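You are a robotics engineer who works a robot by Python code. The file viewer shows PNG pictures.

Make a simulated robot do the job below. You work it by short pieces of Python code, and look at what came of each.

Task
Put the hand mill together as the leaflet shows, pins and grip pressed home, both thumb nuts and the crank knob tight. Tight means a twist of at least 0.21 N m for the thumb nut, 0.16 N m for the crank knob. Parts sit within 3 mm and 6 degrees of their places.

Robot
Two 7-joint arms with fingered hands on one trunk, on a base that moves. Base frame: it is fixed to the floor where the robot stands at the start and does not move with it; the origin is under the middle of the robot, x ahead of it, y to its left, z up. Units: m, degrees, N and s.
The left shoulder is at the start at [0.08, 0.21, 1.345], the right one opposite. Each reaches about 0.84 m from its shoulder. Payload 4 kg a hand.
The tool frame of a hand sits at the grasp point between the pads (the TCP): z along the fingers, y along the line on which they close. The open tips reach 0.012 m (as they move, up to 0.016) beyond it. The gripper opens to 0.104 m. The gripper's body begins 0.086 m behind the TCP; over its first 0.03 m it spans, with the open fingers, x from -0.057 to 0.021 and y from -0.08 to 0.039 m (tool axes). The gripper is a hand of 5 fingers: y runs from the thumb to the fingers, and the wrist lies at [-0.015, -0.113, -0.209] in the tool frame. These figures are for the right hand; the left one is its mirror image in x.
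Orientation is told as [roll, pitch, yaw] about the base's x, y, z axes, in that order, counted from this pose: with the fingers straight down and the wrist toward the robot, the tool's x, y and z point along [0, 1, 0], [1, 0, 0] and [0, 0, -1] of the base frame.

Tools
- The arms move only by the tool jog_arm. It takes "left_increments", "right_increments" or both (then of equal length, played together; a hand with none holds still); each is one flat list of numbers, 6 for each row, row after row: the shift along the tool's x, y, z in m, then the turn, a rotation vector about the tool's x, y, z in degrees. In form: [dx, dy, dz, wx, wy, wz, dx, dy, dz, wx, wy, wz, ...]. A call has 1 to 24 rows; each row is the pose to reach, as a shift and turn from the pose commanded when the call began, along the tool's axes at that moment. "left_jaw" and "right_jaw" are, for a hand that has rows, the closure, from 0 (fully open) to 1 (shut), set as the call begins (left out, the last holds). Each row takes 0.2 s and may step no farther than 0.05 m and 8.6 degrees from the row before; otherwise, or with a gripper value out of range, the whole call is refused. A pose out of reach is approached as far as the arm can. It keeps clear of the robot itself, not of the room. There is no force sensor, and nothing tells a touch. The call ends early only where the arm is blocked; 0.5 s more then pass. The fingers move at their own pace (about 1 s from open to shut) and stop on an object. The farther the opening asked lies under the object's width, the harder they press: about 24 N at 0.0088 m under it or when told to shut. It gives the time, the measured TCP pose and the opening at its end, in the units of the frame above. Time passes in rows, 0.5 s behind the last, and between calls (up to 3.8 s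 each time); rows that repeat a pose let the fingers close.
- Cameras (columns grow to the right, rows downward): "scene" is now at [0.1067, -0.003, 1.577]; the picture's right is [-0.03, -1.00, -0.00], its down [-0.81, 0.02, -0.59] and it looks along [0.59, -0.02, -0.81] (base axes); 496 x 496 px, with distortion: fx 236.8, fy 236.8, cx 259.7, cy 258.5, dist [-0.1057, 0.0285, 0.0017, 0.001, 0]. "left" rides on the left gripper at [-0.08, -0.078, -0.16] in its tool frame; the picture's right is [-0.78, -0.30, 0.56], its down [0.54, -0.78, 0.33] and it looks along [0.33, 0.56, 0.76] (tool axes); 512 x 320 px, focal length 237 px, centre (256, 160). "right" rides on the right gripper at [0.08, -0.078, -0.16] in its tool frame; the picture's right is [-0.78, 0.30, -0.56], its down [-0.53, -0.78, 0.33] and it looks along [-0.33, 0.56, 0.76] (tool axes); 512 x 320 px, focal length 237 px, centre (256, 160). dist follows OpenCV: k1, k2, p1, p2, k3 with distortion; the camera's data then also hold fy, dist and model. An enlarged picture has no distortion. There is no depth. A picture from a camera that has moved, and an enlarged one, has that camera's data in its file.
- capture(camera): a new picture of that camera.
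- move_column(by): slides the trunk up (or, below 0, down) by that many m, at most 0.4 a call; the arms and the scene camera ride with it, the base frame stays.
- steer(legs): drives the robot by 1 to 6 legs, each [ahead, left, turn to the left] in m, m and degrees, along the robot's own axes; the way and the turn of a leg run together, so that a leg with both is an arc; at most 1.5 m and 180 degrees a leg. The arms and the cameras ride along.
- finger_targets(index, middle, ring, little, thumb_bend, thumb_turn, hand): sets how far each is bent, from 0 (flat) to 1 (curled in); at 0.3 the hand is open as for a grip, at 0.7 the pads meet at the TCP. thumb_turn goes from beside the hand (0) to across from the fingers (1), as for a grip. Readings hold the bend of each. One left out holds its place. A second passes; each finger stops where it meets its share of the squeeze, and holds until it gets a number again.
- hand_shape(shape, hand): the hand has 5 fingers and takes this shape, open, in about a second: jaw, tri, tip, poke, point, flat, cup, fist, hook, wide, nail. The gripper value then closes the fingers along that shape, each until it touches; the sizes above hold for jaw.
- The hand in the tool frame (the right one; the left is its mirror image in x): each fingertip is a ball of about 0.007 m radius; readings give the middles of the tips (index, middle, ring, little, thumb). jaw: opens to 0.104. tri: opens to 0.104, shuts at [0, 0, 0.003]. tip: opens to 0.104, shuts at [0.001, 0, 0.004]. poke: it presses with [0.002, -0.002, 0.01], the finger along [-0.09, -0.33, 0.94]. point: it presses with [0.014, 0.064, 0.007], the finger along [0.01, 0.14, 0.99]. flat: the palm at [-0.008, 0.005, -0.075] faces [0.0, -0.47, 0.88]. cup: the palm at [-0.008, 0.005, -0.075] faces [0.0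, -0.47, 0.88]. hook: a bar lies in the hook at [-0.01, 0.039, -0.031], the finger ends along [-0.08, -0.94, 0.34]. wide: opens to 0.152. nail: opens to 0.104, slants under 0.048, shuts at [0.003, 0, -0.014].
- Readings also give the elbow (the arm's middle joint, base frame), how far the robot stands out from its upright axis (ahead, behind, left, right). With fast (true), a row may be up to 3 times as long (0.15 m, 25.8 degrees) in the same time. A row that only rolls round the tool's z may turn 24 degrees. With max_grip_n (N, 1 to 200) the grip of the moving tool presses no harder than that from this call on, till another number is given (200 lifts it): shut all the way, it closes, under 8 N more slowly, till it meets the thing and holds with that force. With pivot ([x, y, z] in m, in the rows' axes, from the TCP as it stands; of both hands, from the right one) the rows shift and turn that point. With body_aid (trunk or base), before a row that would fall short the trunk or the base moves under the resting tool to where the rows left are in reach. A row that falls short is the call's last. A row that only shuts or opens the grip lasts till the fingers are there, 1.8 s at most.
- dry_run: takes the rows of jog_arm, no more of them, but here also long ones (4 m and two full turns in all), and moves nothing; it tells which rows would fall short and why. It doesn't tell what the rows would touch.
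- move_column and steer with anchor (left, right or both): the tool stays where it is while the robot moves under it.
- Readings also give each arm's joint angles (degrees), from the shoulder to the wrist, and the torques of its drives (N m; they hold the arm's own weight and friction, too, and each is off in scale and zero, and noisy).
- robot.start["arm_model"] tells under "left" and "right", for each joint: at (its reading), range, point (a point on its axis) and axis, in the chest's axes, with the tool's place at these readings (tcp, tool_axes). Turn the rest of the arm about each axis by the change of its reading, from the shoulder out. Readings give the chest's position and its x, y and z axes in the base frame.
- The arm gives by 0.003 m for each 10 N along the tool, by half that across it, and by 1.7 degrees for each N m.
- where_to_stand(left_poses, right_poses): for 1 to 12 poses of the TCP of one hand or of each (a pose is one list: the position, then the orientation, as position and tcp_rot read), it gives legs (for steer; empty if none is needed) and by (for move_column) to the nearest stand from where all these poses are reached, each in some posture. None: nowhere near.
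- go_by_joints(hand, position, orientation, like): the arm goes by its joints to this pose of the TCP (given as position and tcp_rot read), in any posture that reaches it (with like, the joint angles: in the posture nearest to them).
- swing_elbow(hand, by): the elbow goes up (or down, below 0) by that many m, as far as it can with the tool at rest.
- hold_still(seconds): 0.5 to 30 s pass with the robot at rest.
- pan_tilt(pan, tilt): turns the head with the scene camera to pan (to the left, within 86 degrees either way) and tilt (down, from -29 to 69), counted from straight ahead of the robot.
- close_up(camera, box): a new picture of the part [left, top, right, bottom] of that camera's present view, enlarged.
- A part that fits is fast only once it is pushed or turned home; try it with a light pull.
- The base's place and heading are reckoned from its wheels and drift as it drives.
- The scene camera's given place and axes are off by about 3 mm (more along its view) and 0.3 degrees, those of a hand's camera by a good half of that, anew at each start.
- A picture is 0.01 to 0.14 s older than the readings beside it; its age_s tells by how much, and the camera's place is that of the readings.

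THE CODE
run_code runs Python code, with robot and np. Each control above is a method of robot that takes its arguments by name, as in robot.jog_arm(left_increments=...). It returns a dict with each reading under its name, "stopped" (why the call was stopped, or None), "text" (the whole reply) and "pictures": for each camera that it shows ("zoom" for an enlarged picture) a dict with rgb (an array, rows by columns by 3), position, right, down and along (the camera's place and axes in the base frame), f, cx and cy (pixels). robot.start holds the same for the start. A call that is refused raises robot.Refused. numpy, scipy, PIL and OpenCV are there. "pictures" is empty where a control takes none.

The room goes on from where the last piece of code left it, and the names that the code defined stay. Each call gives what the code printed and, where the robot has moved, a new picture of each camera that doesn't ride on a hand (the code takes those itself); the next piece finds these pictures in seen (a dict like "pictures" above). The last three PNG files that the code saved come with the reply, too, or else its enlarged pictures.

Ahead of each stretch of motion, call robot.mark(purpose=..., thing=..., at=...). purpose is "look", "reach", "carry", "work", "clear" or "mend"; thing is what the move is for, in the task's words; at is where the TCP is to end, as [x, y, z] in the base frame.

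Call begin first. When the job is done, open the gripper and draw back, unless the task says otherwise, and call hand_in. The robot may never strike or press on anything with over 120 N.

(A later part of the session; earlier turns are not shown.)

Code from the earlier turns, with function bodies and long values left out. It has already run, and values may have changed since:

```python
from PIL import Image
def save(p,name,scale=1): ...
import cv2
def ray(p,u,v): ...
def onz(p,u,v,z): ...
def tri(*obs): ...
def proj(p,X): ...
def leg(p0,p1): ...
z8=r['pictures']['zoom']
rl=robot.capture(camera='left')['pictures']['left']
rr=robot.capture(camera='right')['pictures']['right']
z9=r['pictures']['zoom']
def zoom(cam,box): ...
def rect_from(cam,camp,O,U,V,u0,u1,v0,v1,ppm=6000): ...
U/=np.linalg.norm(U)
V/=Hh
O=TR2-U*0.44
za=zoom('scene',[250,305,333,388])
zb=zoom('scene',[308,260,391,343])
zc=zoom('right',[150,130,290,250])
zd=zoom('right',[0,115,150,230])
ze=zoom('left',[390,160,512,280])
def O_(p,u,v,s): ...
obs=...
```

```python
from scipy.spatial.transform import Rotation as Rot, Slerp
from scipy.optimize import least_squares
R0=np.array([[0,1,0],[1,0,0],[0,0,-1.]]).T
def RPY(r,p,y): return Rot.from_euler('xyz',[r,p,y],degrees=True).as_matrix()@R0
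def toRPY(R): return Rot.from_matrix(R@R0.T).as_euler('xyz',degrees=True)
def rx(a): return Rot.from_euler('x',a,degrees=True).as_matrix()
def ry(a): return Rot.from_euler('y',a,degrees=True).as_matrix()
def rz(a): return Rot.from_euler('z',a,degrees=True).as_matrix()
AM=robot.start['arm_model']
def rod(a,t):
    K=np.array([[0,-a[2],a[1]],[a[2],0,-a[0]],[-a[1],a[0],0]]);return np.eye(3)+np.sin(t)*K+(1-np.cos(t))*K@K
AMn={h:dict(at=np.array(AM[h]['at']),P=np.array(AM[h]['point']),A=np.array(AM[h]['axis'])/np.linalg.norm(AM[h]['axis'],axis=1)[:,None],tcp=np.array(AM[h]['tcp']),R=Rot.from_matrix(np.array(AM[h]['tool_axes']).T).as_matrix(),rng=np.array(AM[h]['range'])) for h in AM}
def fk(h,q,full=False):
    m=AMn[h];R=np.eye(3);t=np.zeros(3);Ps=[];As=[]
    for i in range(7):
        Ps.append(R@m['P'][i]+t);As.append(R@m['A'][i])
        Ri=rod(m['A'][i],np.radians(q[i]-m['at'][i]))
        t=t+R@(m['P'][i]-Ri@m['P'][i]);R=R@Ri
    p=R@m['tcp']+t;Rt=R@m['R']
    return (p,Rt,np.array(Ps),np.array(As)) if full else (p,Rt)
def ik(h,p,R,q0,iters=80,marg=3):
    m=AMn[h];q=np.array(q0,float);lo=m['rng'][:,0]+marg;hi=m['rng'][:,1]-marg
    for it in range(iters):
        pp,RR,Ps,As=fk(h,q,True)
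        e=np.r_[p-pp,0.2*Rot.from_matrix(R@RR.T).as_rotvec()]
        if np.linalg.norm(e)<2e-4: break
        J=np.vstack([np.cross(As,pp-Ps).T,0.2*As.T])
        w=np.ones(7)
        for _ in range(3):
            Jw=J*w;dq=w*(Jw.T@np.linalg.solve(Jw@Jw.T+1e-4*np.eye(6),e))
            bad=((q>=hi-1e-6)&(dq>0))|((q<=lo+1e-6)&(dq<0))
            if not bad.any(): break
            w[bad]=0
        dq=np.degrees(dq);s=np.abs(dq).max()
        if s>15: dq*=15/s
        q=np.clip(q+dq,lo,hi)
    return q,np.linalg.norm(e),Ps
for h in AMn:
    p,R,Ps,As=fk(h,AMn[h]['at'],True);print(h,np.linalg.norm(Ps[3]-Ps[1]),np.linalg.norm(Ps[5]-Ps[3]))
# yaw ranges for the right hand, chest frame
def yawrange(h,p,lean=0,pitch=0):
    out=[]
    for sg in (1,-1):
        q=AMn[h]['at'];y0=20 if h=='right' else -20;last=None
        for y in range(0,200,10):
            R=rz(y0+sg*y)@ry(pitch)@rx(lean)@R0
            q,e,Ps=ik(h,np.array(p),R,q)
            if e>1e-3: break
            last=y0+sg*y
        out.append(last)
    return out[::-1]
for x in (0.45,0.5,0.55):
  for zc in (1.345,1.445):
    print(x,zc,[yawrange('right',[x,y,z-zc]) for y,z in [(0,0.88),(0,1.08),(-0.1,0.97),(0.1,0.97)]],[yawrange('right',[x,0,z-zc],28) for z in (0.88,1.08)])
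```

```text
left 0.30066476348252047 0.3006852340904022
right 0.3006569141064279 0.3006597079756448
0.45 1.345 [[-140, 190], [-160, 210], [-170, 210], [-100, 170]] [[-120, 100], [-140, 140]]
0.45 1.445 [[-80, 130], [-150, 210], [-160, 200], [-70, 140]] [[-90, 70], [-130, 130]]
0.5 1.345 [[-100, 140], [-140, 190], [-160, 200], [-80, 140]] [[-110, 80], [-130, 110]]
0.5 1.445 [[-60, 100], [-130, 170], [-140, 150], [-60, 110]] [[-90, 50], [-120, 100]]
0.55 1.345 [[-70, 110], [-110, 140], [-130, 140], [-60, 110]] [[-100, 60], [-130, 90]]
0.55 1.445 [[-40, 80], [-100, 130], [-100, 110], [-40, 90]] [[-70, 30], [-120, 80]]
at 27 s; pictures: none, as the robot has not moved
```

```python
ST={}
def upd(r):
    ST.update({k:v for k,v in r.items() if k not in('pictures',)});return r
robot.mark(purpose='reach',thing='stand before the hand mill',at=[0.80,0.11,1.12])
r=upd(robot.steer(legs=[leg([1.3317,-0.5627,179.4],[1.205,-0.17,179.5])]))
print(r['stopped'],r['robot x, y, heading'])
r=upd(robot.pan_tilt(pan=0,tilt=58))
print(r['text'])
S7=robot.capture(camera='scene')['pictures']['scene'];save(S7,'a.png',2)
rl2=robot.capture(camera='left')['pictures']['left'];save(rl2,'b.png',2)
rr2=robot.capture(camera='right')['pictures']['right'];save(rr2,'c.png',2)
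```

```text
None [1.2097, -0.1774, 179.3]
t: 30.8
left_position: [0.7213, -0.2363, 1.1522]
left_tcp_rot: [0.1, 0.1, 179.5]
left_width: 0.1035
left_shape: jaw
left_bend: [0.3, 0.3, 0.3, 0.3, 0.3, 0.97]
left_fingertips: [[-0.0059, 0.0587, 0.0029], [0.0109, 0.0593, 0.0029], [0.0283, 0.0597, -0.0002], [0.0425, 0.0571, -0.0195], [0.0002, -0.0591, 0.0025]]
left_joint angles: [-43.6, 41.7, 24.1, 107.8, -28.9, -106.7, 1.6]
left_joint torques: [0.52, 7.73, -0.79, 2.08, -0.1, 1.1, -0.1]
left_elbow: [1.0026, -0.2532, 1.1077]
right_position: [0.8077, 0.1071, 1.1153]
right_tcp_rot: [0.0, 0.1, 179.4]
right_width: 0.1037
right_shape: jaw
right_bend: [0.3, 0.3, 0.3, 0.3, 0.3, 0.97]
right_fingertips: [[0.0059, 0.0579, 0.0033], [-0.0104, 0.0593, 0.0042], [-0.0279, 0.059, -0.0009], [-0.0428, 0.057, -0.0182], [0.0003, -0.059, 0.0015]]
right_joint angles: [-5.5, 24.2, 31.2, 127.9, 4.1, -115.4, -24.2]
right_joint torques: [-0.01, 7.48, -0.59, 2.37, 0.34, 0.57, -0.01]
right_elbow: [1.0272, 0.0102, 1.0637]
trunk travel left (down, up): [-0.72, 0.12]
robot x, y, heading: [1.2097, -0.1773, 179.4]
stands out: [0.565, 0.27, 0.3, 0.344]
chest position: [1.2068, -0.1776, 1.3453]
chest axes: [[-0.9999, 0.0112, -0.0022], [-0.0112, -0.9999, 0.0007], [-0.0022, 0.0007, 1.0]]
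head pan, tilt: [0.0, 58.1]
at 31 s; pictures: scene, a.png, b.png, c.png
```

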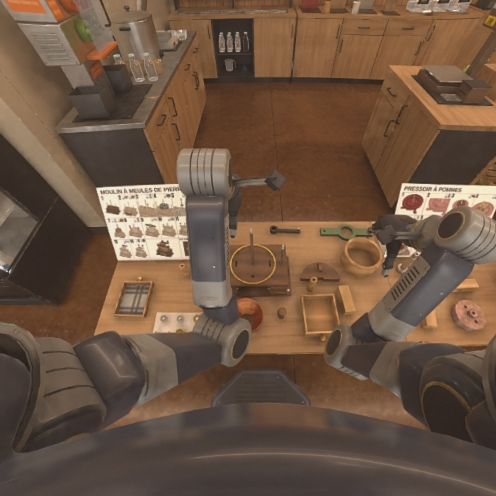

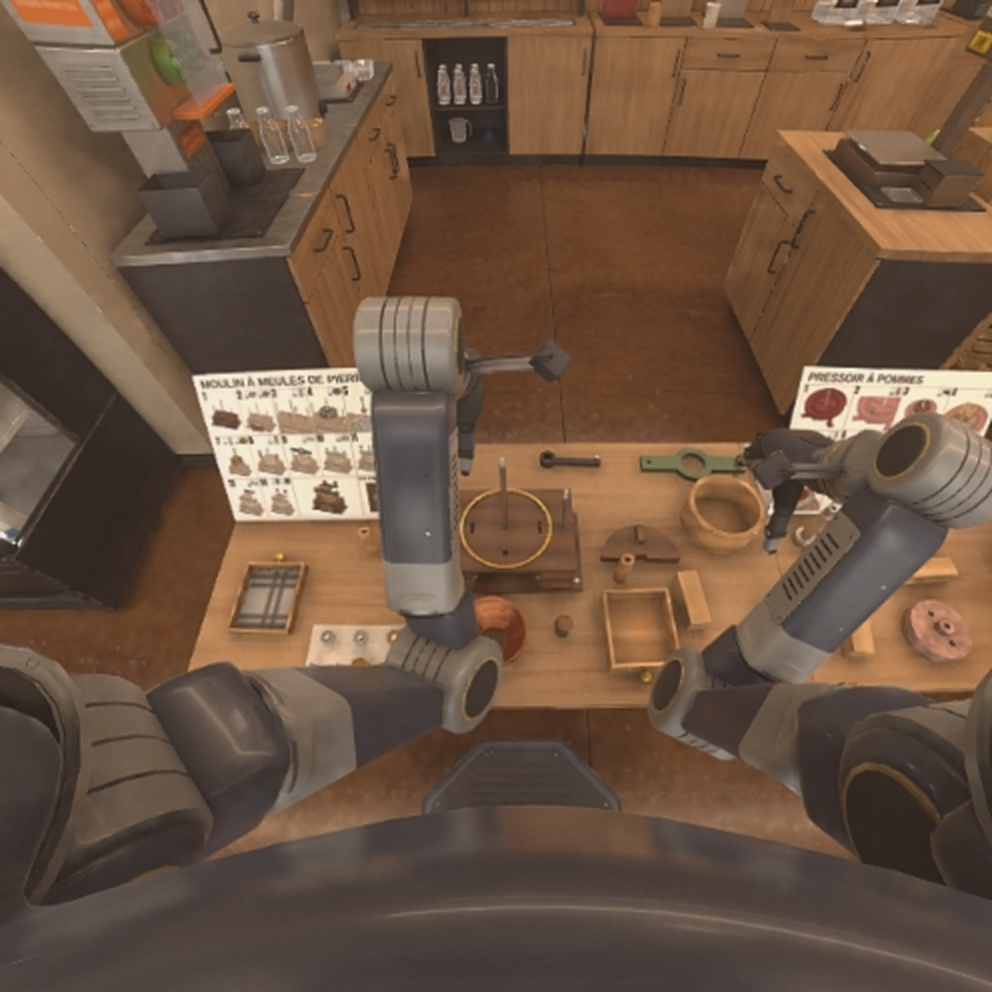

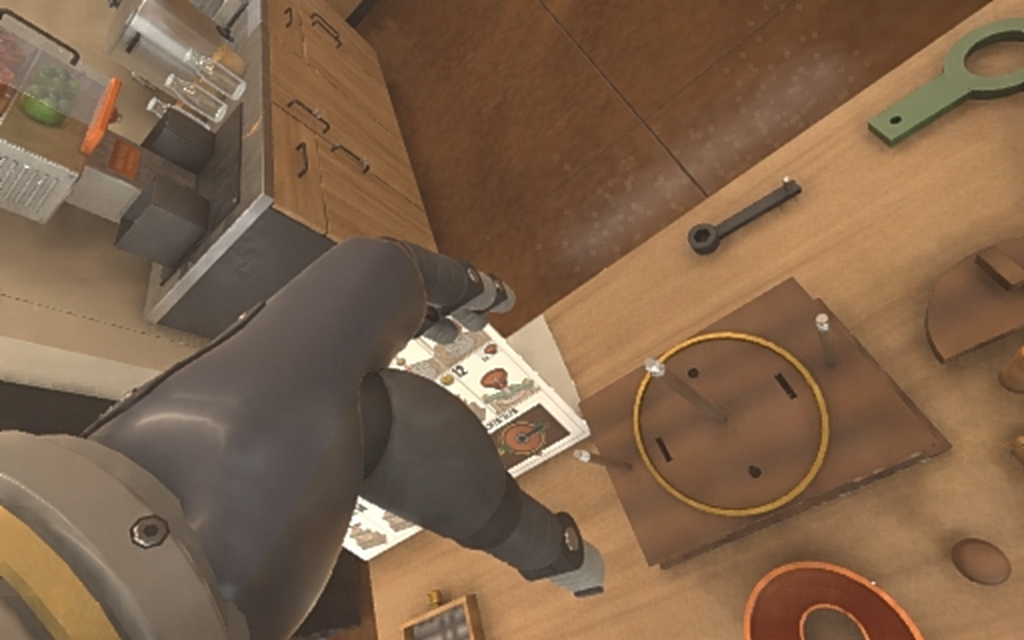

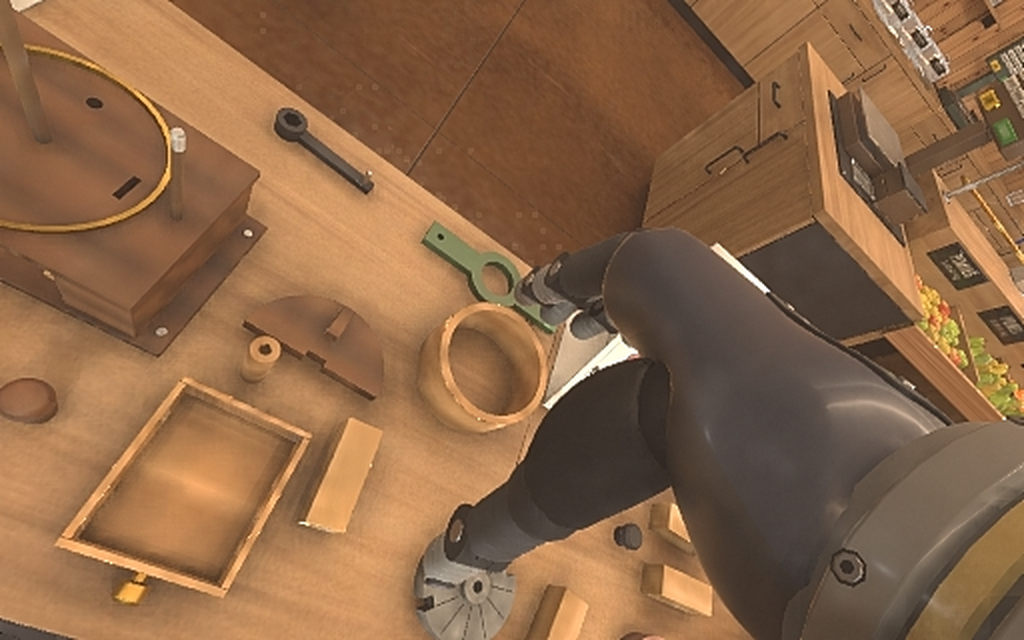

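```python
from PIL import ImageDraw
def look(cam,X,size,base=None):
    b=base if base is not None else robot.capture(camera=cam)['pictures'][cam]
    H,W=b['rgb'].shape[:2];c=proj(b,X);d=(np.array(X)-b['position'])@b['along']
    h=max(size/d*b['f'],H/6);w=h*W/H
    x0=np.clip(c[0]-w/2,0,W-w);y0=np.clip(c[1]-h/2,0,H-h)
    z=zoom(cam,[x0,y0,x0+w,y0+h]);z['cam']=cam;return z
def show(p,name,s=2,pts=(),lines=(),gain=1.0):
    a=p['rgb'] if gain==1 else np.clip(p['rgb'].astype(float)*gain,0,255).astype(np.uint8)
    im=Image.fromarray(a);im=im.resize((int(im.width*s),int(im.height*s)),Image.BICUBIC);d=ImageDraw.Draw(im)
    f=lambda X:tuple((proj(p,X)+0.5)*s-0.5)
    for X in pts:
        u,v=f(X);d.line([u-5,v,u+5,v],fill=(0,255,255));d.line([u,v-5,u,v+5],fill=(0,255,255))
    for L in lines: d.line([f(X) for X in L],fill=(0,255,0))
    if name: im.save(name)
    return im
def circ(c,r,n=72,R=np.eye(3)):
    t=np.linspace(0,2*np.pi,n+1);return np.array(c)+(R@np.array([r*np.cos(t),r*np.sin(t),0*t])).T
ma=look('scene',[0.72,-0.18,0.88],0.27);show(ma,'a.png',2)
mb=look('left',[0.69,-0.2,0.9],0.26);show(mb,'b.png',2.5)
mc=look('right',[0.72,-0.13,0.86],0.26);show(mc,'c.png',2.5)
```

```text
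at 31 s; pictures: a.png, b.png, c.png
```

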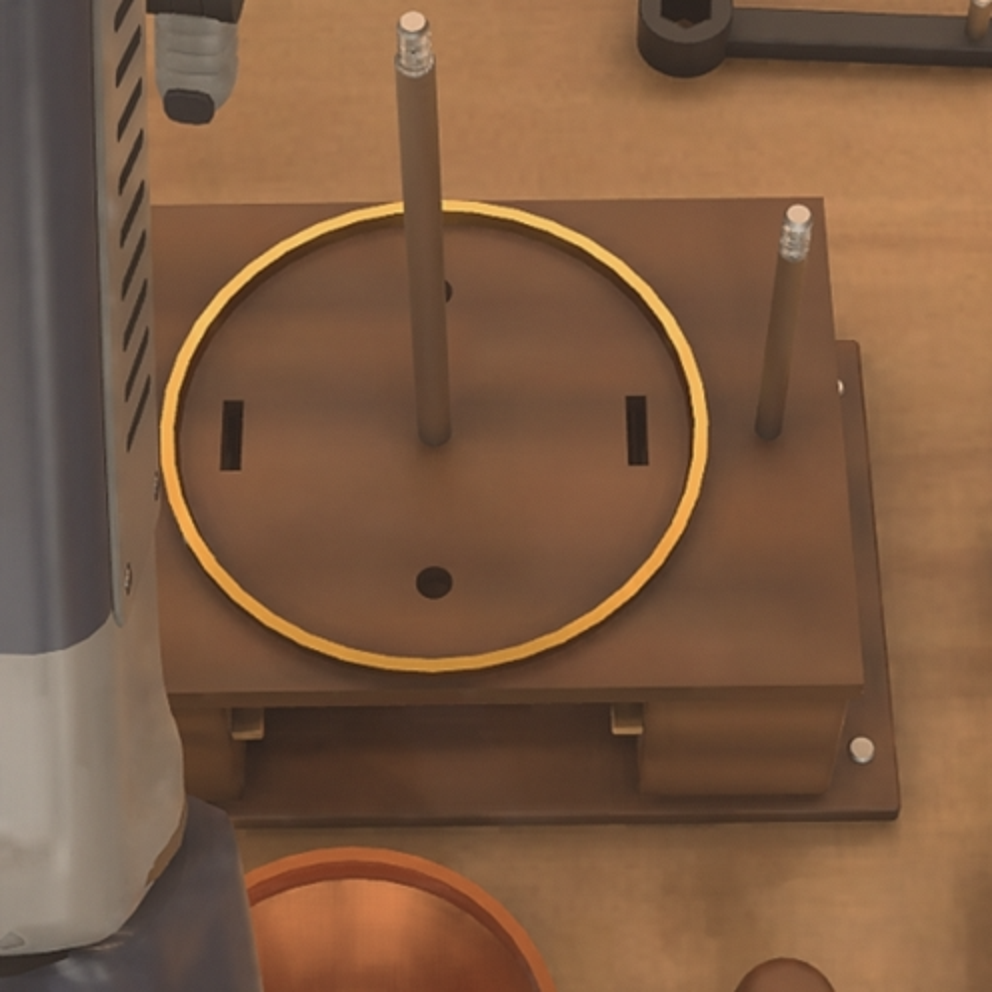

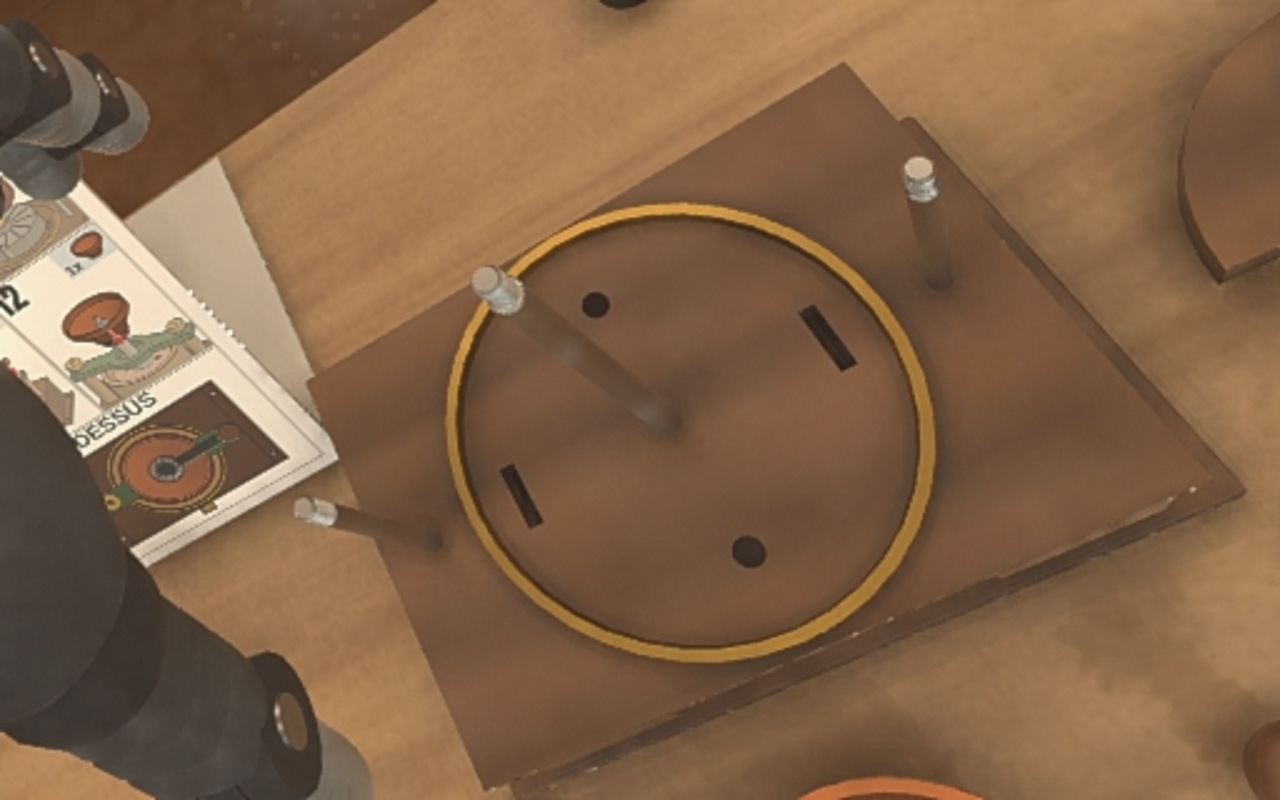

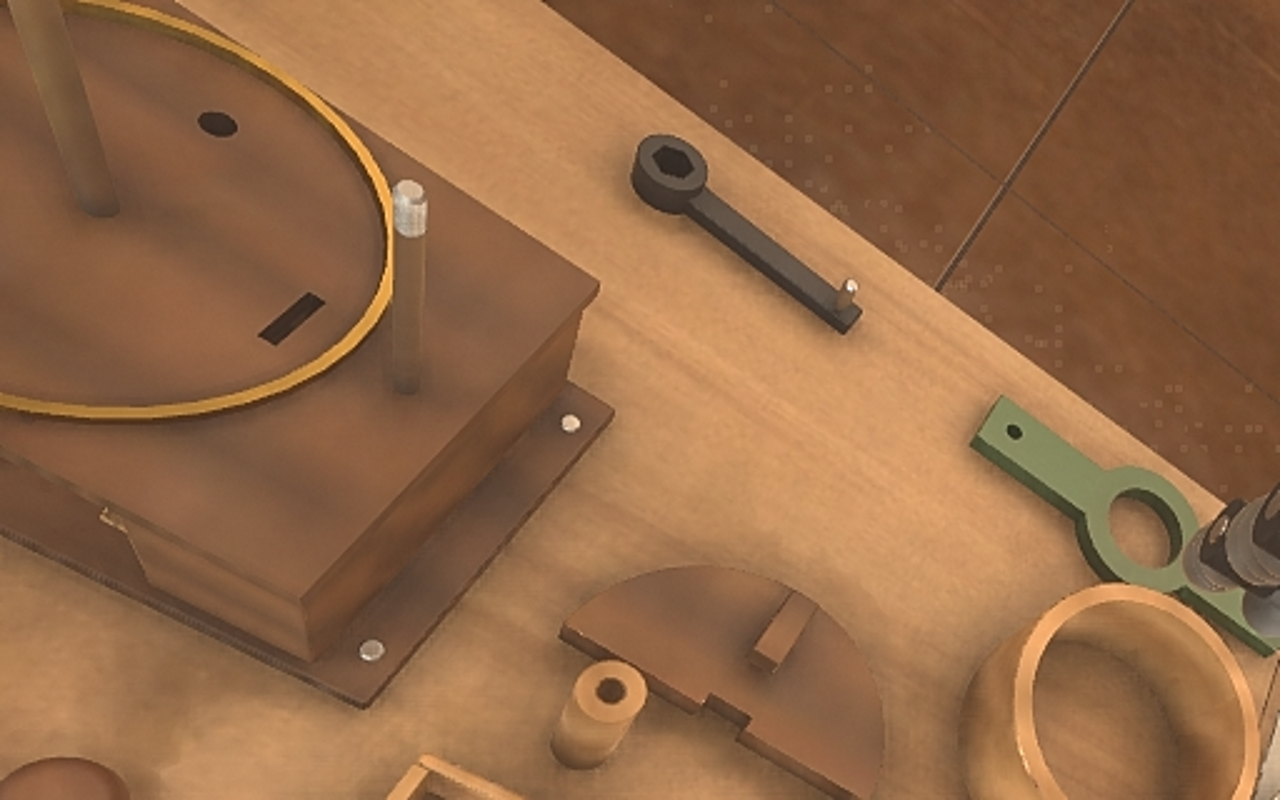

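```python
OBS=[]  # pic, cam, stand, group, name, u, v, sigma(px)
def add(p,cam,stand,grp,s,d,sig=1.5):
    for k,(u,v) in d.items(): OBS.append((p,cam,stand,grp,k,(u+0.5)/s-0.5,(v+0.5)/s-0.5,sig/s))
add(ma,'scene','C','Cs',2,dict(sp=(413,21),stR=(798,214),hN=(434,582),tBR=(822,197),tFR=(863,684),scFR=(862,748),
  sLBo=(223,401),sLBi=(243,401),sLFo=(220,470),sLFi=(241,470),sRBi=(626,396),sRBo=(646,396),sRFi=(628,465),sRFo=(649,465),pFR=(900,807),pBR=(859,341),oBR=(640,794),oTR=(643,703),rRi=(612,727),rLi=(263,733)))
add(mb,'left','C','Cl',2.5,dict(sp=(485,279),stR=(918,167),stL=(303,508),hN=(749,551),hF=(596,304),tBR=(844,62),tBL=(306,381),tFL=(485,790),
  sLBo=(500,470),sLBi=(514,463),sLFo=(529,529),sLFi=(544,521),sRBi=(798,313),sRBo=(813,305),sRFi=(841,372),sRFo=(858,364),pFR=(1246,490)))
add(mc,'right','C','Cr',2.5,dict(stR=(409,189),hF=(217,124),tBR=(600,281),tFR=(301,599),scFR=(371,649),scBR=(570,423),sRBi=(309,292),sRBo=(326,302),sRFi=(257,335),sRFo=(275,346),pBR=(615,410)))
add(zb,'scene','B','Bs',2,dict(stL=(302,24),stR=(929,15),hN=(555,353),hF=(473,119),tBL=(118,53),tFL=(212,446),tBR=(779,44),scFL=(124,532),scBL=(62,231),sLBo=(322,207),sLBi=(339,207),sLFo=(338,263),sLFi=(356,263),oBL=(329,563),oBR=(683,557),oTL=(383,462),oTR=(751,456),rLi=(391,492),rRi=(694,489),pFL=(102,586),pBL=(25,196)))
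add(zc,'right','B','Br',2.5,dict(hN=(798,227),hF=(885,13),scFL=(355,145),tFL=(439,107),oBL=(519,275),oBR=(791,441),oTL=(591,220),oTR=(886,404),rLi=(589,250),rRi=(829,400),pFL=(294,178),sLFo=(685,39),sLFi=(700,48),sRFi=(958,227),sRFo=(973,235)))
add(z8,'scene','D','Ds',2,dict(sp=(302,241),stL=(345,553),stR=(405,281),hN=(572,588),hF=(349,615),tBL=(231,806),tFL=(632,757),tBR=(315,465),scBL=(344,946),scFL=(642,906)),2)
for k in ['w1','w2','wb','p1','p2','n1','n2','c1','c2','c3','c4']:
    for (p,u,v) in obs[k]:
        cam={id(za):'scene',id(zd):'right',id(ze):'left'}[id(p)]
        OBS.append((p,cam,'B','B'+cam[0],k,u,v,0.7))
MP=dict(zt=0.865,hx=0.047,sy=0.095,zs=0.965,zsp=1.05,tx=0.08,ty=0.118,sx=0.011,syi=0.054,syo=0.06,scx=0.06,scy=0.128,scz=0.785,px=0.085,py=0.138,pz=0.783,ox=0.077,oy=0.054,ozt=0.857,ry=0.046,rz=0.835,rx=0.076)
def model(m):
    F={'sp':(0,0,m['zsp']),'stL':(0,m['sy'],m['zs']),'stR':(0,-m['sy'],m['zs']),'hN':(-m['hx'],0,m['zt']),'hF':(m['hx'],0,m['zt'])}
    for a,sa in(('F',-1),('B',1)):
        for b,sb in(('L',1),('R',-1)):
            F['t'+a+b]=(sa*m['tx'],sb*m['ty'],m['zt']);F['sc'+a+b]=(sa*m['scx'],sb*m['scy'],m['scz']);F['p'+a+b]=(sa*m['px'],sb*m['py'],m['pz'])
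            F['s'+b+a+'i']=(sa*m['sx'],sb*m['syi'],m['zt']);F['s'+b+a+'o']=(sa*m['sx'],sb*m['syo'],m['zt'])
    for b,sb in(('L',1),('R',-1)):
        F['oB'+b]=(-m['ox'],sb*m['oy'],m['pz']);F['r'+b+'i']=(-m['rx'],sb*m['ry'],m['rz']);F['oT'+b]=(-m['ox'],sb*m['oy'],m['ozt'])
    return F
FREE={k:np.array([0.69-tri(*obs[k])[0][0],-0.2-tri(*obs[k])[0][1],tri(*obs[k])[0][2]]) for k in ['w1','w2','wb','p1','p2','n1','n2','c1','c2','c3','c4']}
STAND={'B':np.array([0.69,-0.2,180.,0]),'C':np.array([0.69,-0.19,180.,0]),'D':np.array([0.72,-0.19,180.,0])}
CAL={c:np.zeros(6) for c in('scene','left','right')}
def Rc(p):
    R=np.array([p['right'],p['down'],p['along']]).T;U_,_,V_=np.linalg.svd(R);return U_@V_
def BA(verbose=True):
    mk=list(MP);fk_=list(FREE);sk=list(STAND);gk=sorted({o[3] for o in OBS});ck=list(CAL)
    x0=np.r_[[MP[k] for k in mk],np.ravel([FREE[k] for k in fk_]),np.ravel([STAND[k] for k in sk]),np.ravel([CAL[k] for k in ck]),np.zeros(6*len(gk))]
    RC=[Rc(o[0]) for o in OBS]
    nrm=[]
    for o,R in zip(OBS,RC):
        _,d=ray(o[0],o[5],o[6]);Rr=np.array([o[0]['right'],o[0]['down'],o[0]['along']]).T;d=np.linalg.solve(Rr,d);nrm.append(d[:2]/d[2])
    def unp(x):
        i=0;m=dict(zip(mk,x[:len(mk)]));i=len(mk)
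        fr={k:x[i+3*j:i+3*j+3] for j,k in enumerate(fk_)};i+=3*len(fk_)
        st={k:x[i+4*j:i+4*j+4] for j,k in enumerate(sk)};i+=4*len(sk)
        ca={k:x[i+6*j:i+6*j+6] for j,k in enumerate(ck)};i+=6*len(ck)
        g={k:x[i+6*j:i+6*j+6] for j,k in enumerate(gk)}
        return m,fr,st,ca,g
    def res(x):
        m,fr,st,ca,g=unp(x);F=model(m);F.update(fr);out=[]
        RS={k:rod([0,0,1],np.radians(v[2])) for k,v in st.items()};cache={}
        for o,R,n in zip(OBS,RC,nrm):
            p,cam,s,grp,name,u,v,sig=o
            if grp not in cache:
                e=ca[cam]+g[grp];cache[grp]=(e[:3],Rot.from_rotvec(e[3:]).as_matrix())
            t,dR=cache[grp]
            X=RS[s]@np.array(F[name])+[st[s][0],st[s][1],st[s][3]]
            d=dR.T@(R.T@(X-p['position'])-t)
            out+=list((d[:2]/d[2]-n)*p['f']/sig)
        for k in ck:
            sc=1 if k=='scene' else 0.6
            out+=list(ca[k]/np.array([.002,.002,.003,.0035,.0035,.0035])/sc)
        for k in gk: out+=list(g[k]/np.array([.0003]*3+[.001]*3))
        for k in sk: out.append(st[k][3]/(1e-5 if k=='C' else 0.001))
        if 'c1' in fr:
            out+=[(fr[a][2]-fr['c1'][2])/0.0003 for a in('c2','c3','c4')]+[(fr['w1'][2]-fr['w2'][2])/0.0003]
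        return np.array(out)
    s=least_squares(res,x0,loss='soft_l1',x_scale='jac');m,fr,st,ca,g=unp(s.x)
    MP.update(m);FREE.update(fr);STAND.update(st);CAL.update(ca)
    r_=res(s.x)[:2*len(OBS)].reshape(-1,2)
    if verbose:
        print('rms',np.sqrt((r_**2).mean()),[(o[3],o[4],np.round(e,1)) for o,e in zip(OBS,r_) if np.linalg.norm(e)>2.5])
        print({k:round(float(v),4) for k,v in MP.items()});print(STAND)
        for k in ck: print(k,CAL[k][:3]*1000,np.degrees(CAL[k][3:]))
    return g
g=BA();print(FREE)
```

```text
Traceback (most recent call last):
  File "code23", line 73, in <module>
    g=BA();print(FREE)
  File "code23", line 35, in BA
    RC=[Rc(o[0]) for o in OBS]
        ~~^^^^^^
  File "code23", line 31, in Rc
    R=np.array([p['right'],p['down'],p['along']]).T;U_,_,V_=np.linalg.svd(R);return U_@V_
                ~^^^^^^^^^
TypeError: 'float' object is not subscriptable
at 31 s; pictures: none, as the robot has not moved
```

```python
print([(z['f'],z['cx'],z['cy']) for z in (zd,ze)])
sc=320/120
zc=dict(position=rr['position'],right=rr['right'],down=rr['down'],along=rr['along'],f=631.6,cx=(256-124)*sc,cy=(160-130)*sc)
OBS[:]=[((zc,)+o[1:]) if isinstance(o[0],float) else o for o in OBS]
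g=BA();print(FREE)
```

```text
[(659.0, 712.3, 125.2), (631.6, -170.7, 0.0)]
rms 0.7706530385716687 [('Cs', 'oTR', array([ 3.1, -2.2])), ('Bs', 'oBR', array([-2.4,  1.2])), ('Bs', 'oTL', array([-2.6, -0. ])), ('Br', 'oBL', array([-5. ,  3.1])), ('Br', 'pFL', array([ 3. , -3.2]))]
{'zt': 0.857, 'hx': 0.0491, 'sy': 0.0971, 'zs': 0.9659, 'zsp': 1.0471, 'tx': 0.0822, 'ty': 0.1188, 'sx': 0.0117, 'syi': 0.0561, 'syo': 0.062, 'scx': 0.0645, 'scy': 0.1281, 'scz': 0.7744, 'px': 0.0835, 'py': 0.1386, 'pz': 0.7728, 'ox': 0.0775, 'oy': 0.06, 'ozt': 0.8385, 'ry': 0.0504, 'rz': 0.8167, 'rx': 0.0761}
{'B': array([  0.6866,  -0.2002, 180.0866,   0.0016]), 'C': array([  0.6862,  -0.1995, 179.9813,  -0.    ]), 'D': array([  0.7034,  -0.1796, 178.7621,  -0.0002])}
scene [-1.389   1.3622  0.4296] [0.039  0.006  0.1755]
left [-0.1088 -1.8022 -1.0322] [ 0.0881 -0.1152 -0.1087]
right [-0.5226  0.3724  0.0644] [-0.0319 -0.0774 -0.0311]
{'w1': array([-0.1697,  0.3124,  0.7806]), 'w2': array([-0.1696,  0.253 ,  0.7806]), 'wb': array([-0.1695,  0.1931,  0.7807]), 'p1': array([-0.2253,  0.3224,  0.7995]), 'p2': array([-0.2251,  0.2776,  0.7985]), 'n1': array([-0.2207,  0.2468,  0.7843]), 'n2': array([-0.2293,  0.2071,  0.7859]), 'c1': array([-0.1438,  0.346 ,  0.767 ]), 'c2': array([-0.144 ,  0.1594,  0.767 ]), 'c3': array([-0.2515,  0.1591,  0.767 ]), 'c4': array([-0.2515,  0.3461,  0.767 ])}
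at 31 s; pictures: none, as the robot has not moved
```

```python
CUR='C'
def Mframe(s=None):
    v=STAND[s or CUR];return rz(v[2]),np.array([v[0],v[1],v[3]])
def cal(p,cam,s=None):
    R=Rc(p);e=CAL[cam];Rm,tm=Mframe(s)
    pos=p['position']+R@e[:3];R2=Rm.T@R@Rot.from_rotvec(e[3:]).as_matrix()
    q=dict(p);q.update(position=Rm.T@(pos-tm),right=R2[:,0],down=R2[:,1],along=R2[:,2],raw=p,cam=cam);return q
def cap(cam): return cal(robot.capture(camera=cam)['pictures'][cam],cam)
def L(cam,X,size):
    return cal(look(cam,X,size,cap(cam)),cam)
def T(*a):
    return tri(*[(p,(u+0.5)/s-0.5,(v+0.5)/s-0.5) for p,s,u,v in a])
def Z(p,s,u,v,z): return onz(p,(u+0.5)/s-0.5,(v+0.5)/s-0.5,z)
da=L('scene',[-0.13,-0.2,0.8],0.3);show(da,'a.png',2)
db=L('right',[-0.16,-0.2,0.8],0.2);show(db,'b.png',2.5)
sa=L('scene',[-0.09,0.44,0.78],0.2);show(sa,'c.png',2)
```

```text
at 31 s; pictures: a.png, b.png, c.png
```

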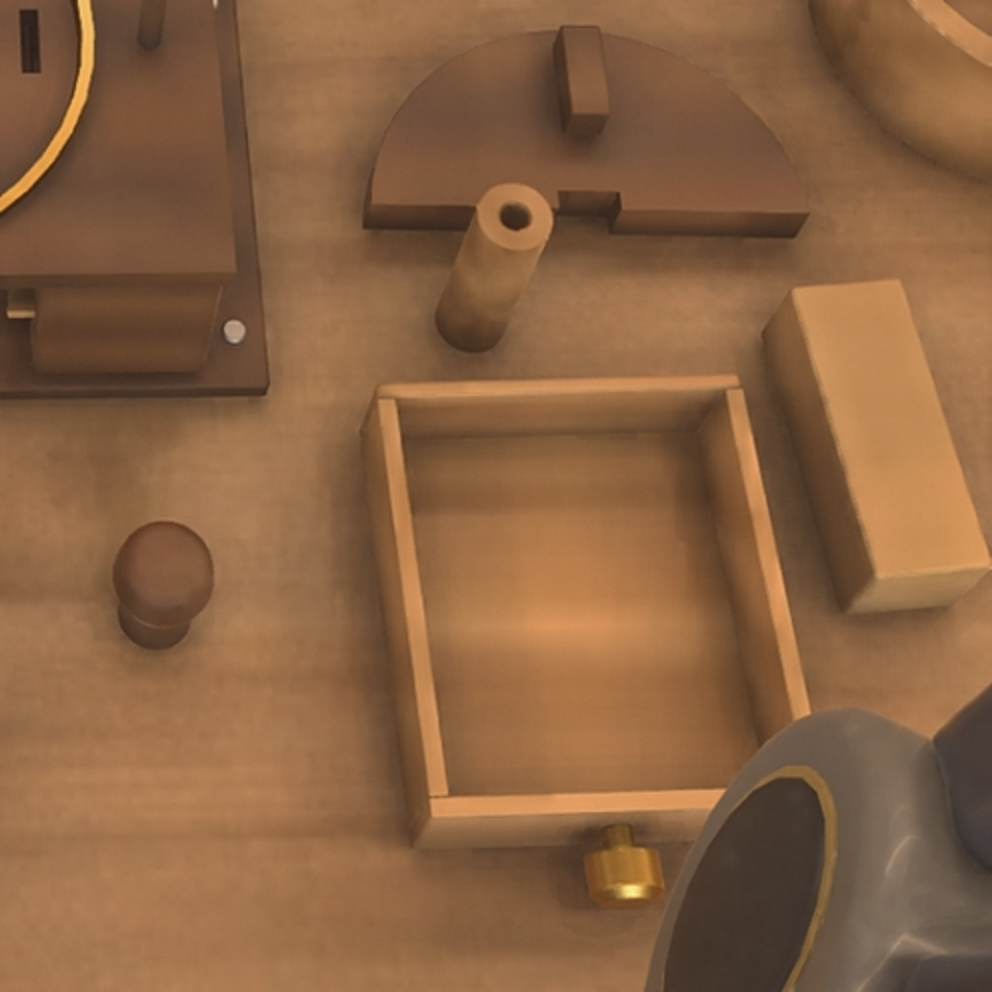

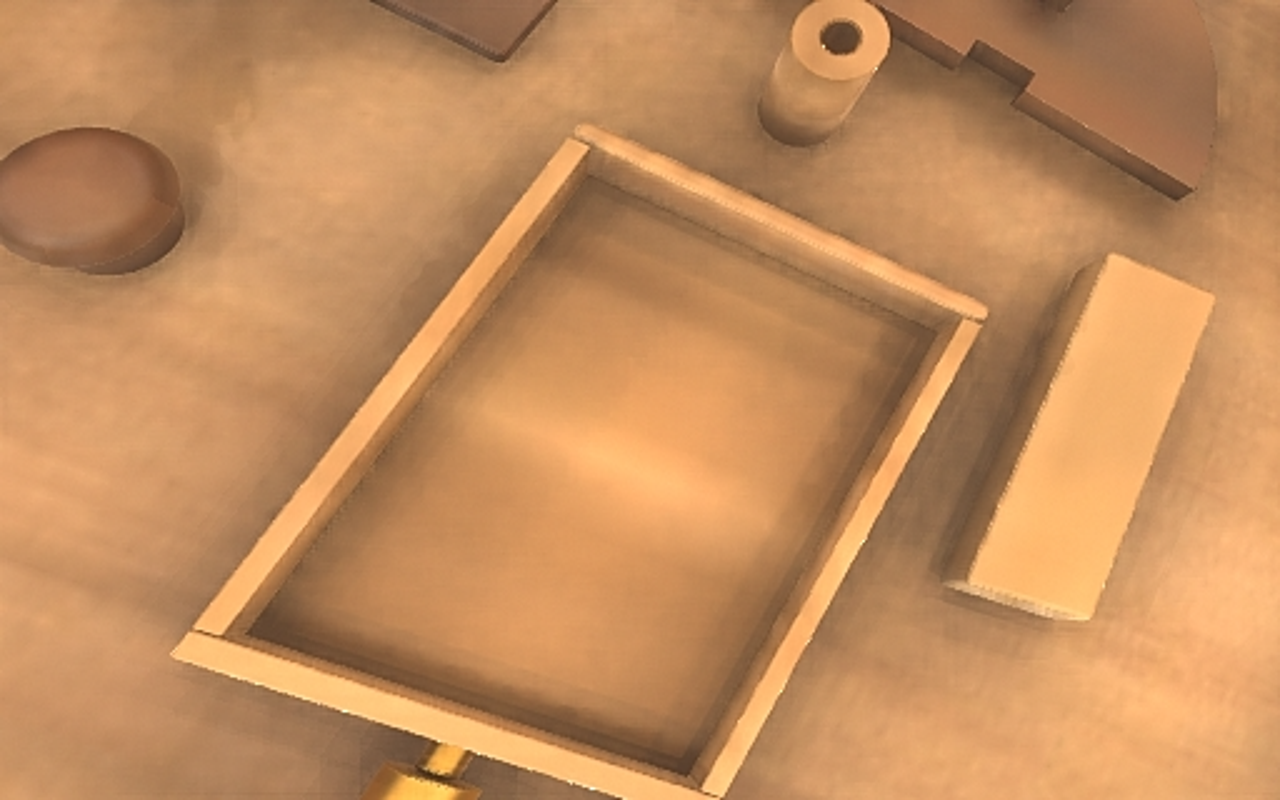

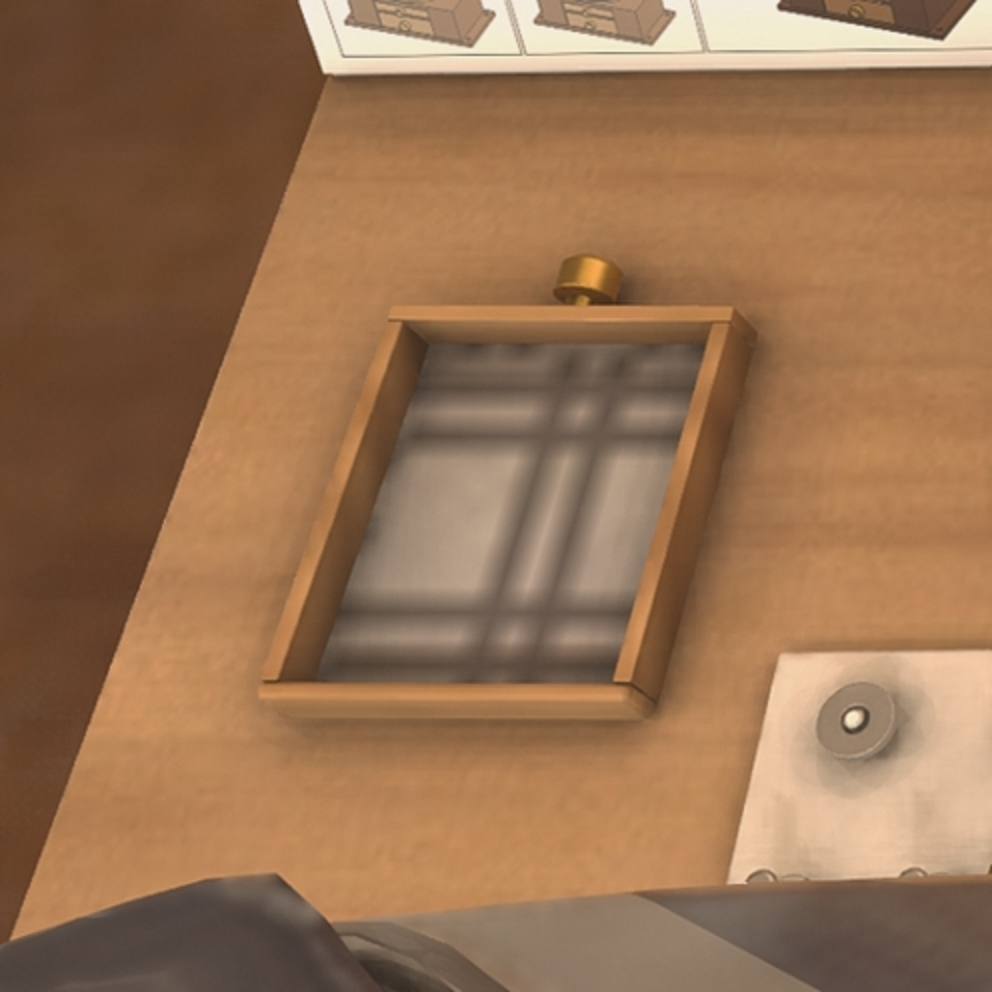

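```python
print('drawer FL top',T((da,2,431,815),(db,2.5,171,656)))
print('drawer FL seam',T((da,2,429,797),(db,2.5,193,630)))
print('drawer BL seam',T((da,2,378,399),(db,2.5,569,138)))
print('drawer BR seam',T((da,2,742,390),(db,2.5,981,322)))
print('FR seam',Z(db,2.5,723,798,0.803))
print('drawer FL bottom',Z(da,2,414,846,0.765))
print('spacer2',T((da,2,515,216),(db,2.5,841,37)))
print('knob',Z(da,2,620,828,0.784),Z(da,2,586,875,0.784),Z(da,2,664,875,0.784),Z(da,2,628,895,0.784))
zeB=cal(ze,'left','B');rlB=cal(rl,'left','B');zbB=cal(zb,'scene','B');zcB=cal(zc,'right','B');rrB=cal(rr,'right','B');z9B=cal(z9,'scene','B')
print('sieve knob-side R',T((sa,2,733,306),(zeB,2.5,174,117)),T((sa,2,729,323),(zeB,2.5,183,131)))
print('sieve rear seam R',T((sa,2,632,683),(zeB,2.5,400,486)),'L',T((sa,2,263,681),(zeB,2.5,50,643)))
print('L front',Z(sa,2,391,306,0.786),Z(sa,2,389,321,0.786),'bottom',Z(sa,2,757,336,0.765),Z(sa,2,656,703,0.765),Z(sa,2,645,719,0.765),'knob',Z(sa,2,555,280,0.776),Z(sa,2,623,280,0.776))
print('spacer1',T((z9B,2.5,803,1176),(rlB,2,774,241),(rrB,2,294,158)))
print('grip ball',T((da,2,163,572),(zcB,2.5,841,679)),'base',Z(da,2,154,648,0.765),Z(da,2,118,612,0.765),Z(da,2,190,614,0.765))
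# generic edge fit of horizontal circles
from scipy.ndimage import map_coordinates, gaussian_filter
def edges(p,P3,w=4,sig=0.8,minq=4,pol=0):
    img=gaussian_filter(p['rgb'].astype(float),(sig,sig,0));H,W=img.shape[:2]
    uv=np.array([proj(p,X) for X in P3]);tg=np.gradient(uv,axis=0);n=np.c_[tg[:,1],-tg[:,0]];n/=np.linalg.norm(n,axis=1)[:,None]
    s=np.arange(-w,w+0.01,0.25);out=[]
    for i,(c,nn) in enumerate(zip(uv,n)):
        pts=c+s[:,None]*nn
        if pts.min()<1 or pts[:,0].max()>W-2 or pts[:,1].max()>H-2: continue
        v=np.stack([map_coordinates(img[...,k],[pts[:,1],pts[:,0]],order=1) for k in range(3)],1)
        gr=np.gradient(v,0.25,axis=0);gm=np.linalg.norm(gr,axis=1)
        if pol: gm=gm*(np.sign(gr.sum(1))==pol)
        gm=np.convolve(gm,np.ones(5)/5,'same');j=gm.argmax()
        if gm[j]>minq and 1<j<len(s)-2: out.append((i,pts[j],nn))
    return out
def fitc(pics,c,r,fixz=False,fixr=False,ws=(6,3,2),arcs=None,R=np.eye(3),minq=4):
    x=np.r_[c,r].astype(float);free=[0,1]+([] if fixz else [2])+([] if fixr else [3])
    for w in ws:
        E=[]
        for k,p in enumerate(pics):
            for i,pt,nn in edges(p,circ(x[:3],x[3],120,R),w,minq=minq):
                a=i*3
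                if arcs and arcs[k] and not any((a-lo)%360<=(hi-lo) for lo,hi in arcs[k]): continue
                E.append((p,i,pt,nn))
        def f(y):
            xx=x.copy();xx[free]=y;P=circ(xx[:3],xx[3],120,R);return np.array([(proj(p,P[i])-pt)@nn for p,i,pt,nn in E])
        s=least_squares(f,x[free],loss='cauchy',f_scale=0.5,x_scale=1e-3);x[free]=s.x
    return x,round(float(np.median(np.abs(s.fun))),2),len(E)
print('hopper guess',T((zbB,2,570,766),(zcB,2.5,535,557)),T((zbB,2,520,832),(zcB,2.5,484,582)))
```

```text
drawer FL top (array([-0.2315, -0.1699,  0.8027]), [0.0001, 0.0001])
drawer FL seam (array([-0.226 , -0.1701,  0.8018]), [0.0001, 0.0001])
drawer BL seam (array([-0.1016, -0.1681,  0.8027]), [0.0001, 0.0001])
drawer BR seam (array([-0.0991, -0.2843,  0.8015]), [0.0006, 0.0006])
FR seam [-0.2241 -0.2864  0.803 ]
drawer FL bottom [-0.2312 -0.1709  0.765 ]
spacer2 (array([-0.0575, -0.2098,  0.8429]), [0.0, 0.0])
knob [-0.2313 -0.2292  0.784 ] [-0.2447 -0.2171  0.784 ] [-0.245  -0.2401  0.784 ] [-0.2505 -0.2286  0.784 ]
sieve knob-side R (array([-0.0285,  0.3817,  0.7844]), [0.0004, 0.0004]) (array([-0.0344,  0.3818,  0.784 ]), [0.0001, 0.0001])
sieve rear seam R (array([-0.1581,  0.3843,  0.7815]), [0.0001, 0.0001]) L (array([-0.1566,  0.499 ,  0.7839]), [0.0002, 0.0002])
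L front [-0.0272  0.4971  0.786 ] [-0.0329  0.4961  0.786 ] bottom [-0.03    0.3806  0.765 ] [-0.1593  0.3835  0.765 ] [-0.1645  0.3857  0.765 ] knob [-0.013   0.4499  0.776 ] [-0.0133  0.4264  0.776 ]
spacer1 (array([0.0065, 0.2556, 0.8419]), [0.0003, 0.001, 0.0007])
grip ball (array([-0.1572, -0.0963,  0.8019]), [0.0001, 0.0001]) base [-0.1691 -0.0956  0.765 ] [-0.1573 -0.0848  0.765 ] [-0.1582 -0.1077  0.765 ]
hopper guess (array([-0.1805,  0.0288,  0.8356]), [0.0012, 0.0012]) (array([-0.1759,  0.0244,  0.778 ]), [0.0001, 0.0001])
at 31 s; pictures: none, as the robot has not moved
```

```python
def meas(h):
    Rm,tm=Mframe();return Rm.T@(np.array(ST[h+'_position'])-tm),Rm.T@RPY(*ST[h+'_tcp_rot'])
def toB(p):
    Rm,tm=Mframe();return [round(float(v),4) for v in Rm@np.array(p,float)+tm]
CMD={h:meas(h) for h in('left','right')}
def mark(purpose,thing,p): robot.mark(purpose=purpose,thing=thing,at=toB(p))
def ang(Ra,Rb): return np.degrees(Rot.from_matrix(Ra.T@Rb).magnitude())
def path(start,wps,v=0.04,w=7.5,acc=0.35,blend=0.04,vend=None):
    P=[np.array(start[0],float)];Rs=[start[1]]
    for p,R in wps: P.append(np.array(p,float));Rs.append(Rs[-1] if R is None else R)
    # dense samples in "row" units
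    ds=0.02;DP=[P[0]];DQ=[Rot.from_matrix(Rs[0]).as_quat()]
    for i in range(len(P)-1):
        Ln=max(np.linalg.norm(P[i+1]-P[i])/v,ang(Rs[i],Rs[i+1])/w,1e-6);n=max(int(np.ceil(Ln/ds)),1)
        t=np.arange(1,n+1)/n;DP+=list(P[i]+t[:,None]*(P[i+1]-P[i]))
        for q in Slerp([0,1],Rot.from_matrix([Rs[i],Rs[i+1]]))(t).as_quat(): DQ.append(q if q@DQ[-1]>0 else -q)
    DP=np.array(DP);DQ=np.array(DQ);N=len(DP);k=int(blend/v/ds)
    if k>0 and len(P)>2:
        A=np.c_[DP,DQ];cs=np.vstack([np.zeros(7),np.cumsum(A,0)]);i=np.arange(N);kk=np.minimum(k,np.minimum(i,N-1-i))
        A=(cs[i+kk+1]-cs[i-kk])/(2*kk+1)[:,None];DP=A[:,:3];DQ=A[:,3:]
    Ltot=(N-1)*ds;s=np.linspace(0,Ltot,400)
    vel=np.minimum(1,np.minimum(np.sqrt(2*acc*s+0.02),np.sqrt(2*acc*0.7*(Ltot-s)+0.01)))
    tt=np.r_[0,np.cumsum(np.diff(s)/((vel[1:]+vel[:-1])/2))];n=max(int(np.ceil(tt[-1])),1)
    si=np.interp(np.arange(1,n+1)/n*tt[-1],tt,s)/ds;out=[]
    for x in si:
        i=min(int(x),N-2);f=x-i;out.append((DP[i]*(1-f)+DP[i+1]*f,Rot.from_quat(DQ[i]*(1-f)+DQ[i+1]*f).as_matrix()))
    out[-1]=(P[-1],Rs[-1]);return out
def rows(h,poses,c=None):
    p0,Ra=c or CMD[h];o=[]
    for p,R in poses: o+=list(Ra.T@(p-p0))+list(np.degrees(Rot.from_matrix(Ra.T@R).as_rotvec()))
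    return [float(x) for x in o]
def rep(h):
    p,R=meas(h);e=(p-CMD[h][0])*1000;er=np.degrees(Rot.from_matrix(R@CMD[h][1].T).as_rotvec())
    Rm,tm=Mframe()
    print(h[0].upper(),p,np.round(toRPY(R),1),'err mm',np.round(e,1),'deg',np.round(er,1),'w',ST[h+'_width'],'elb',np.round(Rm.T@(np.array(ST[h+'_elbow'])-tm),2))
def play(left=None,right=None,lj=None,rj=None,sync=0.0,quiet=False,**kw):
    Ps={h:list(x) for h,x in(('left',left),('right',right)) if x is not None};n=max(len(x) for x in Ps.values())
    for h in Ps: Ps[h]+=[Ps[h][-1]]*(n-len(Ps[h]))
    nch=int(np.ceil(n/24));step=int(np.ceil(n/nch));i=0
    while i<n:
        a=dict(kw)
        for h in Ps:
            a[h+'_increments']=rows(h,Ps[h][i:i+step]);j=lj if h=='left' else rj
            if j is not None and i==0: a[h+'_jaw']=float(j)
        r=upd(robot.jog_arm(**a))
        for h in Ps: CMD[h]=Ps[h][min(i+step,n)-1]
        i+=step
        if r['stopped']:
            print('STOPPED:',r['stopped'])
            for h in Ps: rep(h);CMD[h]=meas(h)
            raise RuntimeError('stopped')
    for h in Ps:
        if not quiet: rep(h)
        if sync:
            p,R=meas(h);c=CMD[h];CMD[h]=(c[0]+sync*(p-c[0]),c[1]@Rot.from_rotvec(sync*Rot.from_matrix(c[1].T@R).as_rotvec()).as_matrix())
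    return r
def go(h,wps,jaw=None,v=0.04,w=7.5,blend=0.04,pre=0,post=0,**kw):
    ps=[CMD[h]]*pre+path(CMD[h],wps,v,w,blend=blend);ps+=[ps[-1]]*post
    return play(**{h:ps,h[0]+'j':jaw},**kw)
def grip(h,jaw,n=1,**kw): return play(**{h:[CMD[h]]*n,h[0]+'j':jaw},**kw)
def dry(h,wps,v=0.04,w=7.5):
    ps=path(CMD[h],wps,v,w);n=len(ps)
    if n>24: ps=[ps[int(round(i))] for i in np.linspace(0,n-1,24)]
    r=robot.dry_run(**{h+'_increments':rows(h,ps)});print(n,'rows:',r['text'][:700])
def tips(h):
    p,R=meas(h);return p+np.array(ST[h+'_fingertips'])@R.T
def topview(p,x0,x1,y0,y1,z,ppm=1200,grid=0.05):
    xs=np.arange(x1,x0,-1/ppm);ys=np.arange(y1,y0,-1/ppm);Xg,Yg=np.meshgrid(xs,ys,indexing='ij')
    D=np.stack([Xg,Yg,0*Xg+z],-1)-p['position'];a=D@p['along'];x=D@p['right']/a;y=D@p['down']/a
    if p.get('dist') is not None:
        k1,k2,p1,p2,k3=p['dist'];r2=x*x+y*y;k=1+k1*r2+k2*r2*r2;x,y=x*k+2*p1*x*y+p2*(r2+2*x*x),y*k+p1*(r2+2*y*y)+2*p2*x*y
    im=Image.fromarray(cv2.remap(p['rgb'],np.float32(p['cx']+p['f']*x),np.float32(p['cy']+p['f']*y),cv2.INTER_CUBIC));d=ImageDraw.Draw(im,'RGBA')
    if grid:
        for gx in np.arange(np.ceil(x0/grid),np.floor(x1/grid)+1)*grid: r_=(x1-gx)*ppm;d.line([0,r_,im.width,r_],fill=(0,255,255,70));d.text((2,r_),'%.3f'%gx,fill=(0,255,255))
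        for gy in np.arange(np.ceil(y0/grid),np.floor(y1/grid)+1)*grid: c_=(y1-gy)*ppm;d.line([c_,0,c_,im.height],fill=(0,255,255,70));d.text((c_+2,2),'%.3f'%gy,fill=(0,255,255))
    return im
topview(cal(zoom('scene',[250,170,496,416]),'scene'),-0.32,0.3,-0.95,0.05,0.765).save('a.png')
x,e,n=fitc([zbB,zcB],[-0.179,0.027,0.832],0.050);print(x,e,n)
hop=x.copy()
show(zbB,'b.png',1.5,lines=[circ(x[:3],x[3])]);show(zcB if 'rgb' in zcB else rrB,'c.png',2,lines=[circ(x[:3],x[3])])
```

```text
Traceback (most recent call last):
  File "code27", line 79, in <module>
    x,e,n=fitc([zbB,zcB],[-0.179,0.027,0.832],0.050);print(x,e,n)
          ~~~~^^^^^^^^^^^^^^^^^^^^^^^^^^^^^^^^^^^^^^
  File "code26", line 36, in fitc
    for i,pt,nn in edges(p,circ(x[:3],x[3],120,R),w,minq=minq):
                   ~~~~~^^^^^^^^^^^^^^^^^^^^^^^^^^^^^^^^^^^^^^
  File "code26", line 19, in edges
    img=gaussian_filter(p['rgb'].astype(float),(sig,sig,0));H,W=img.shape[:2]
                        ~^^^^^^^
KeyError: 'rgb'
at 31 s; pictures: a.png
```

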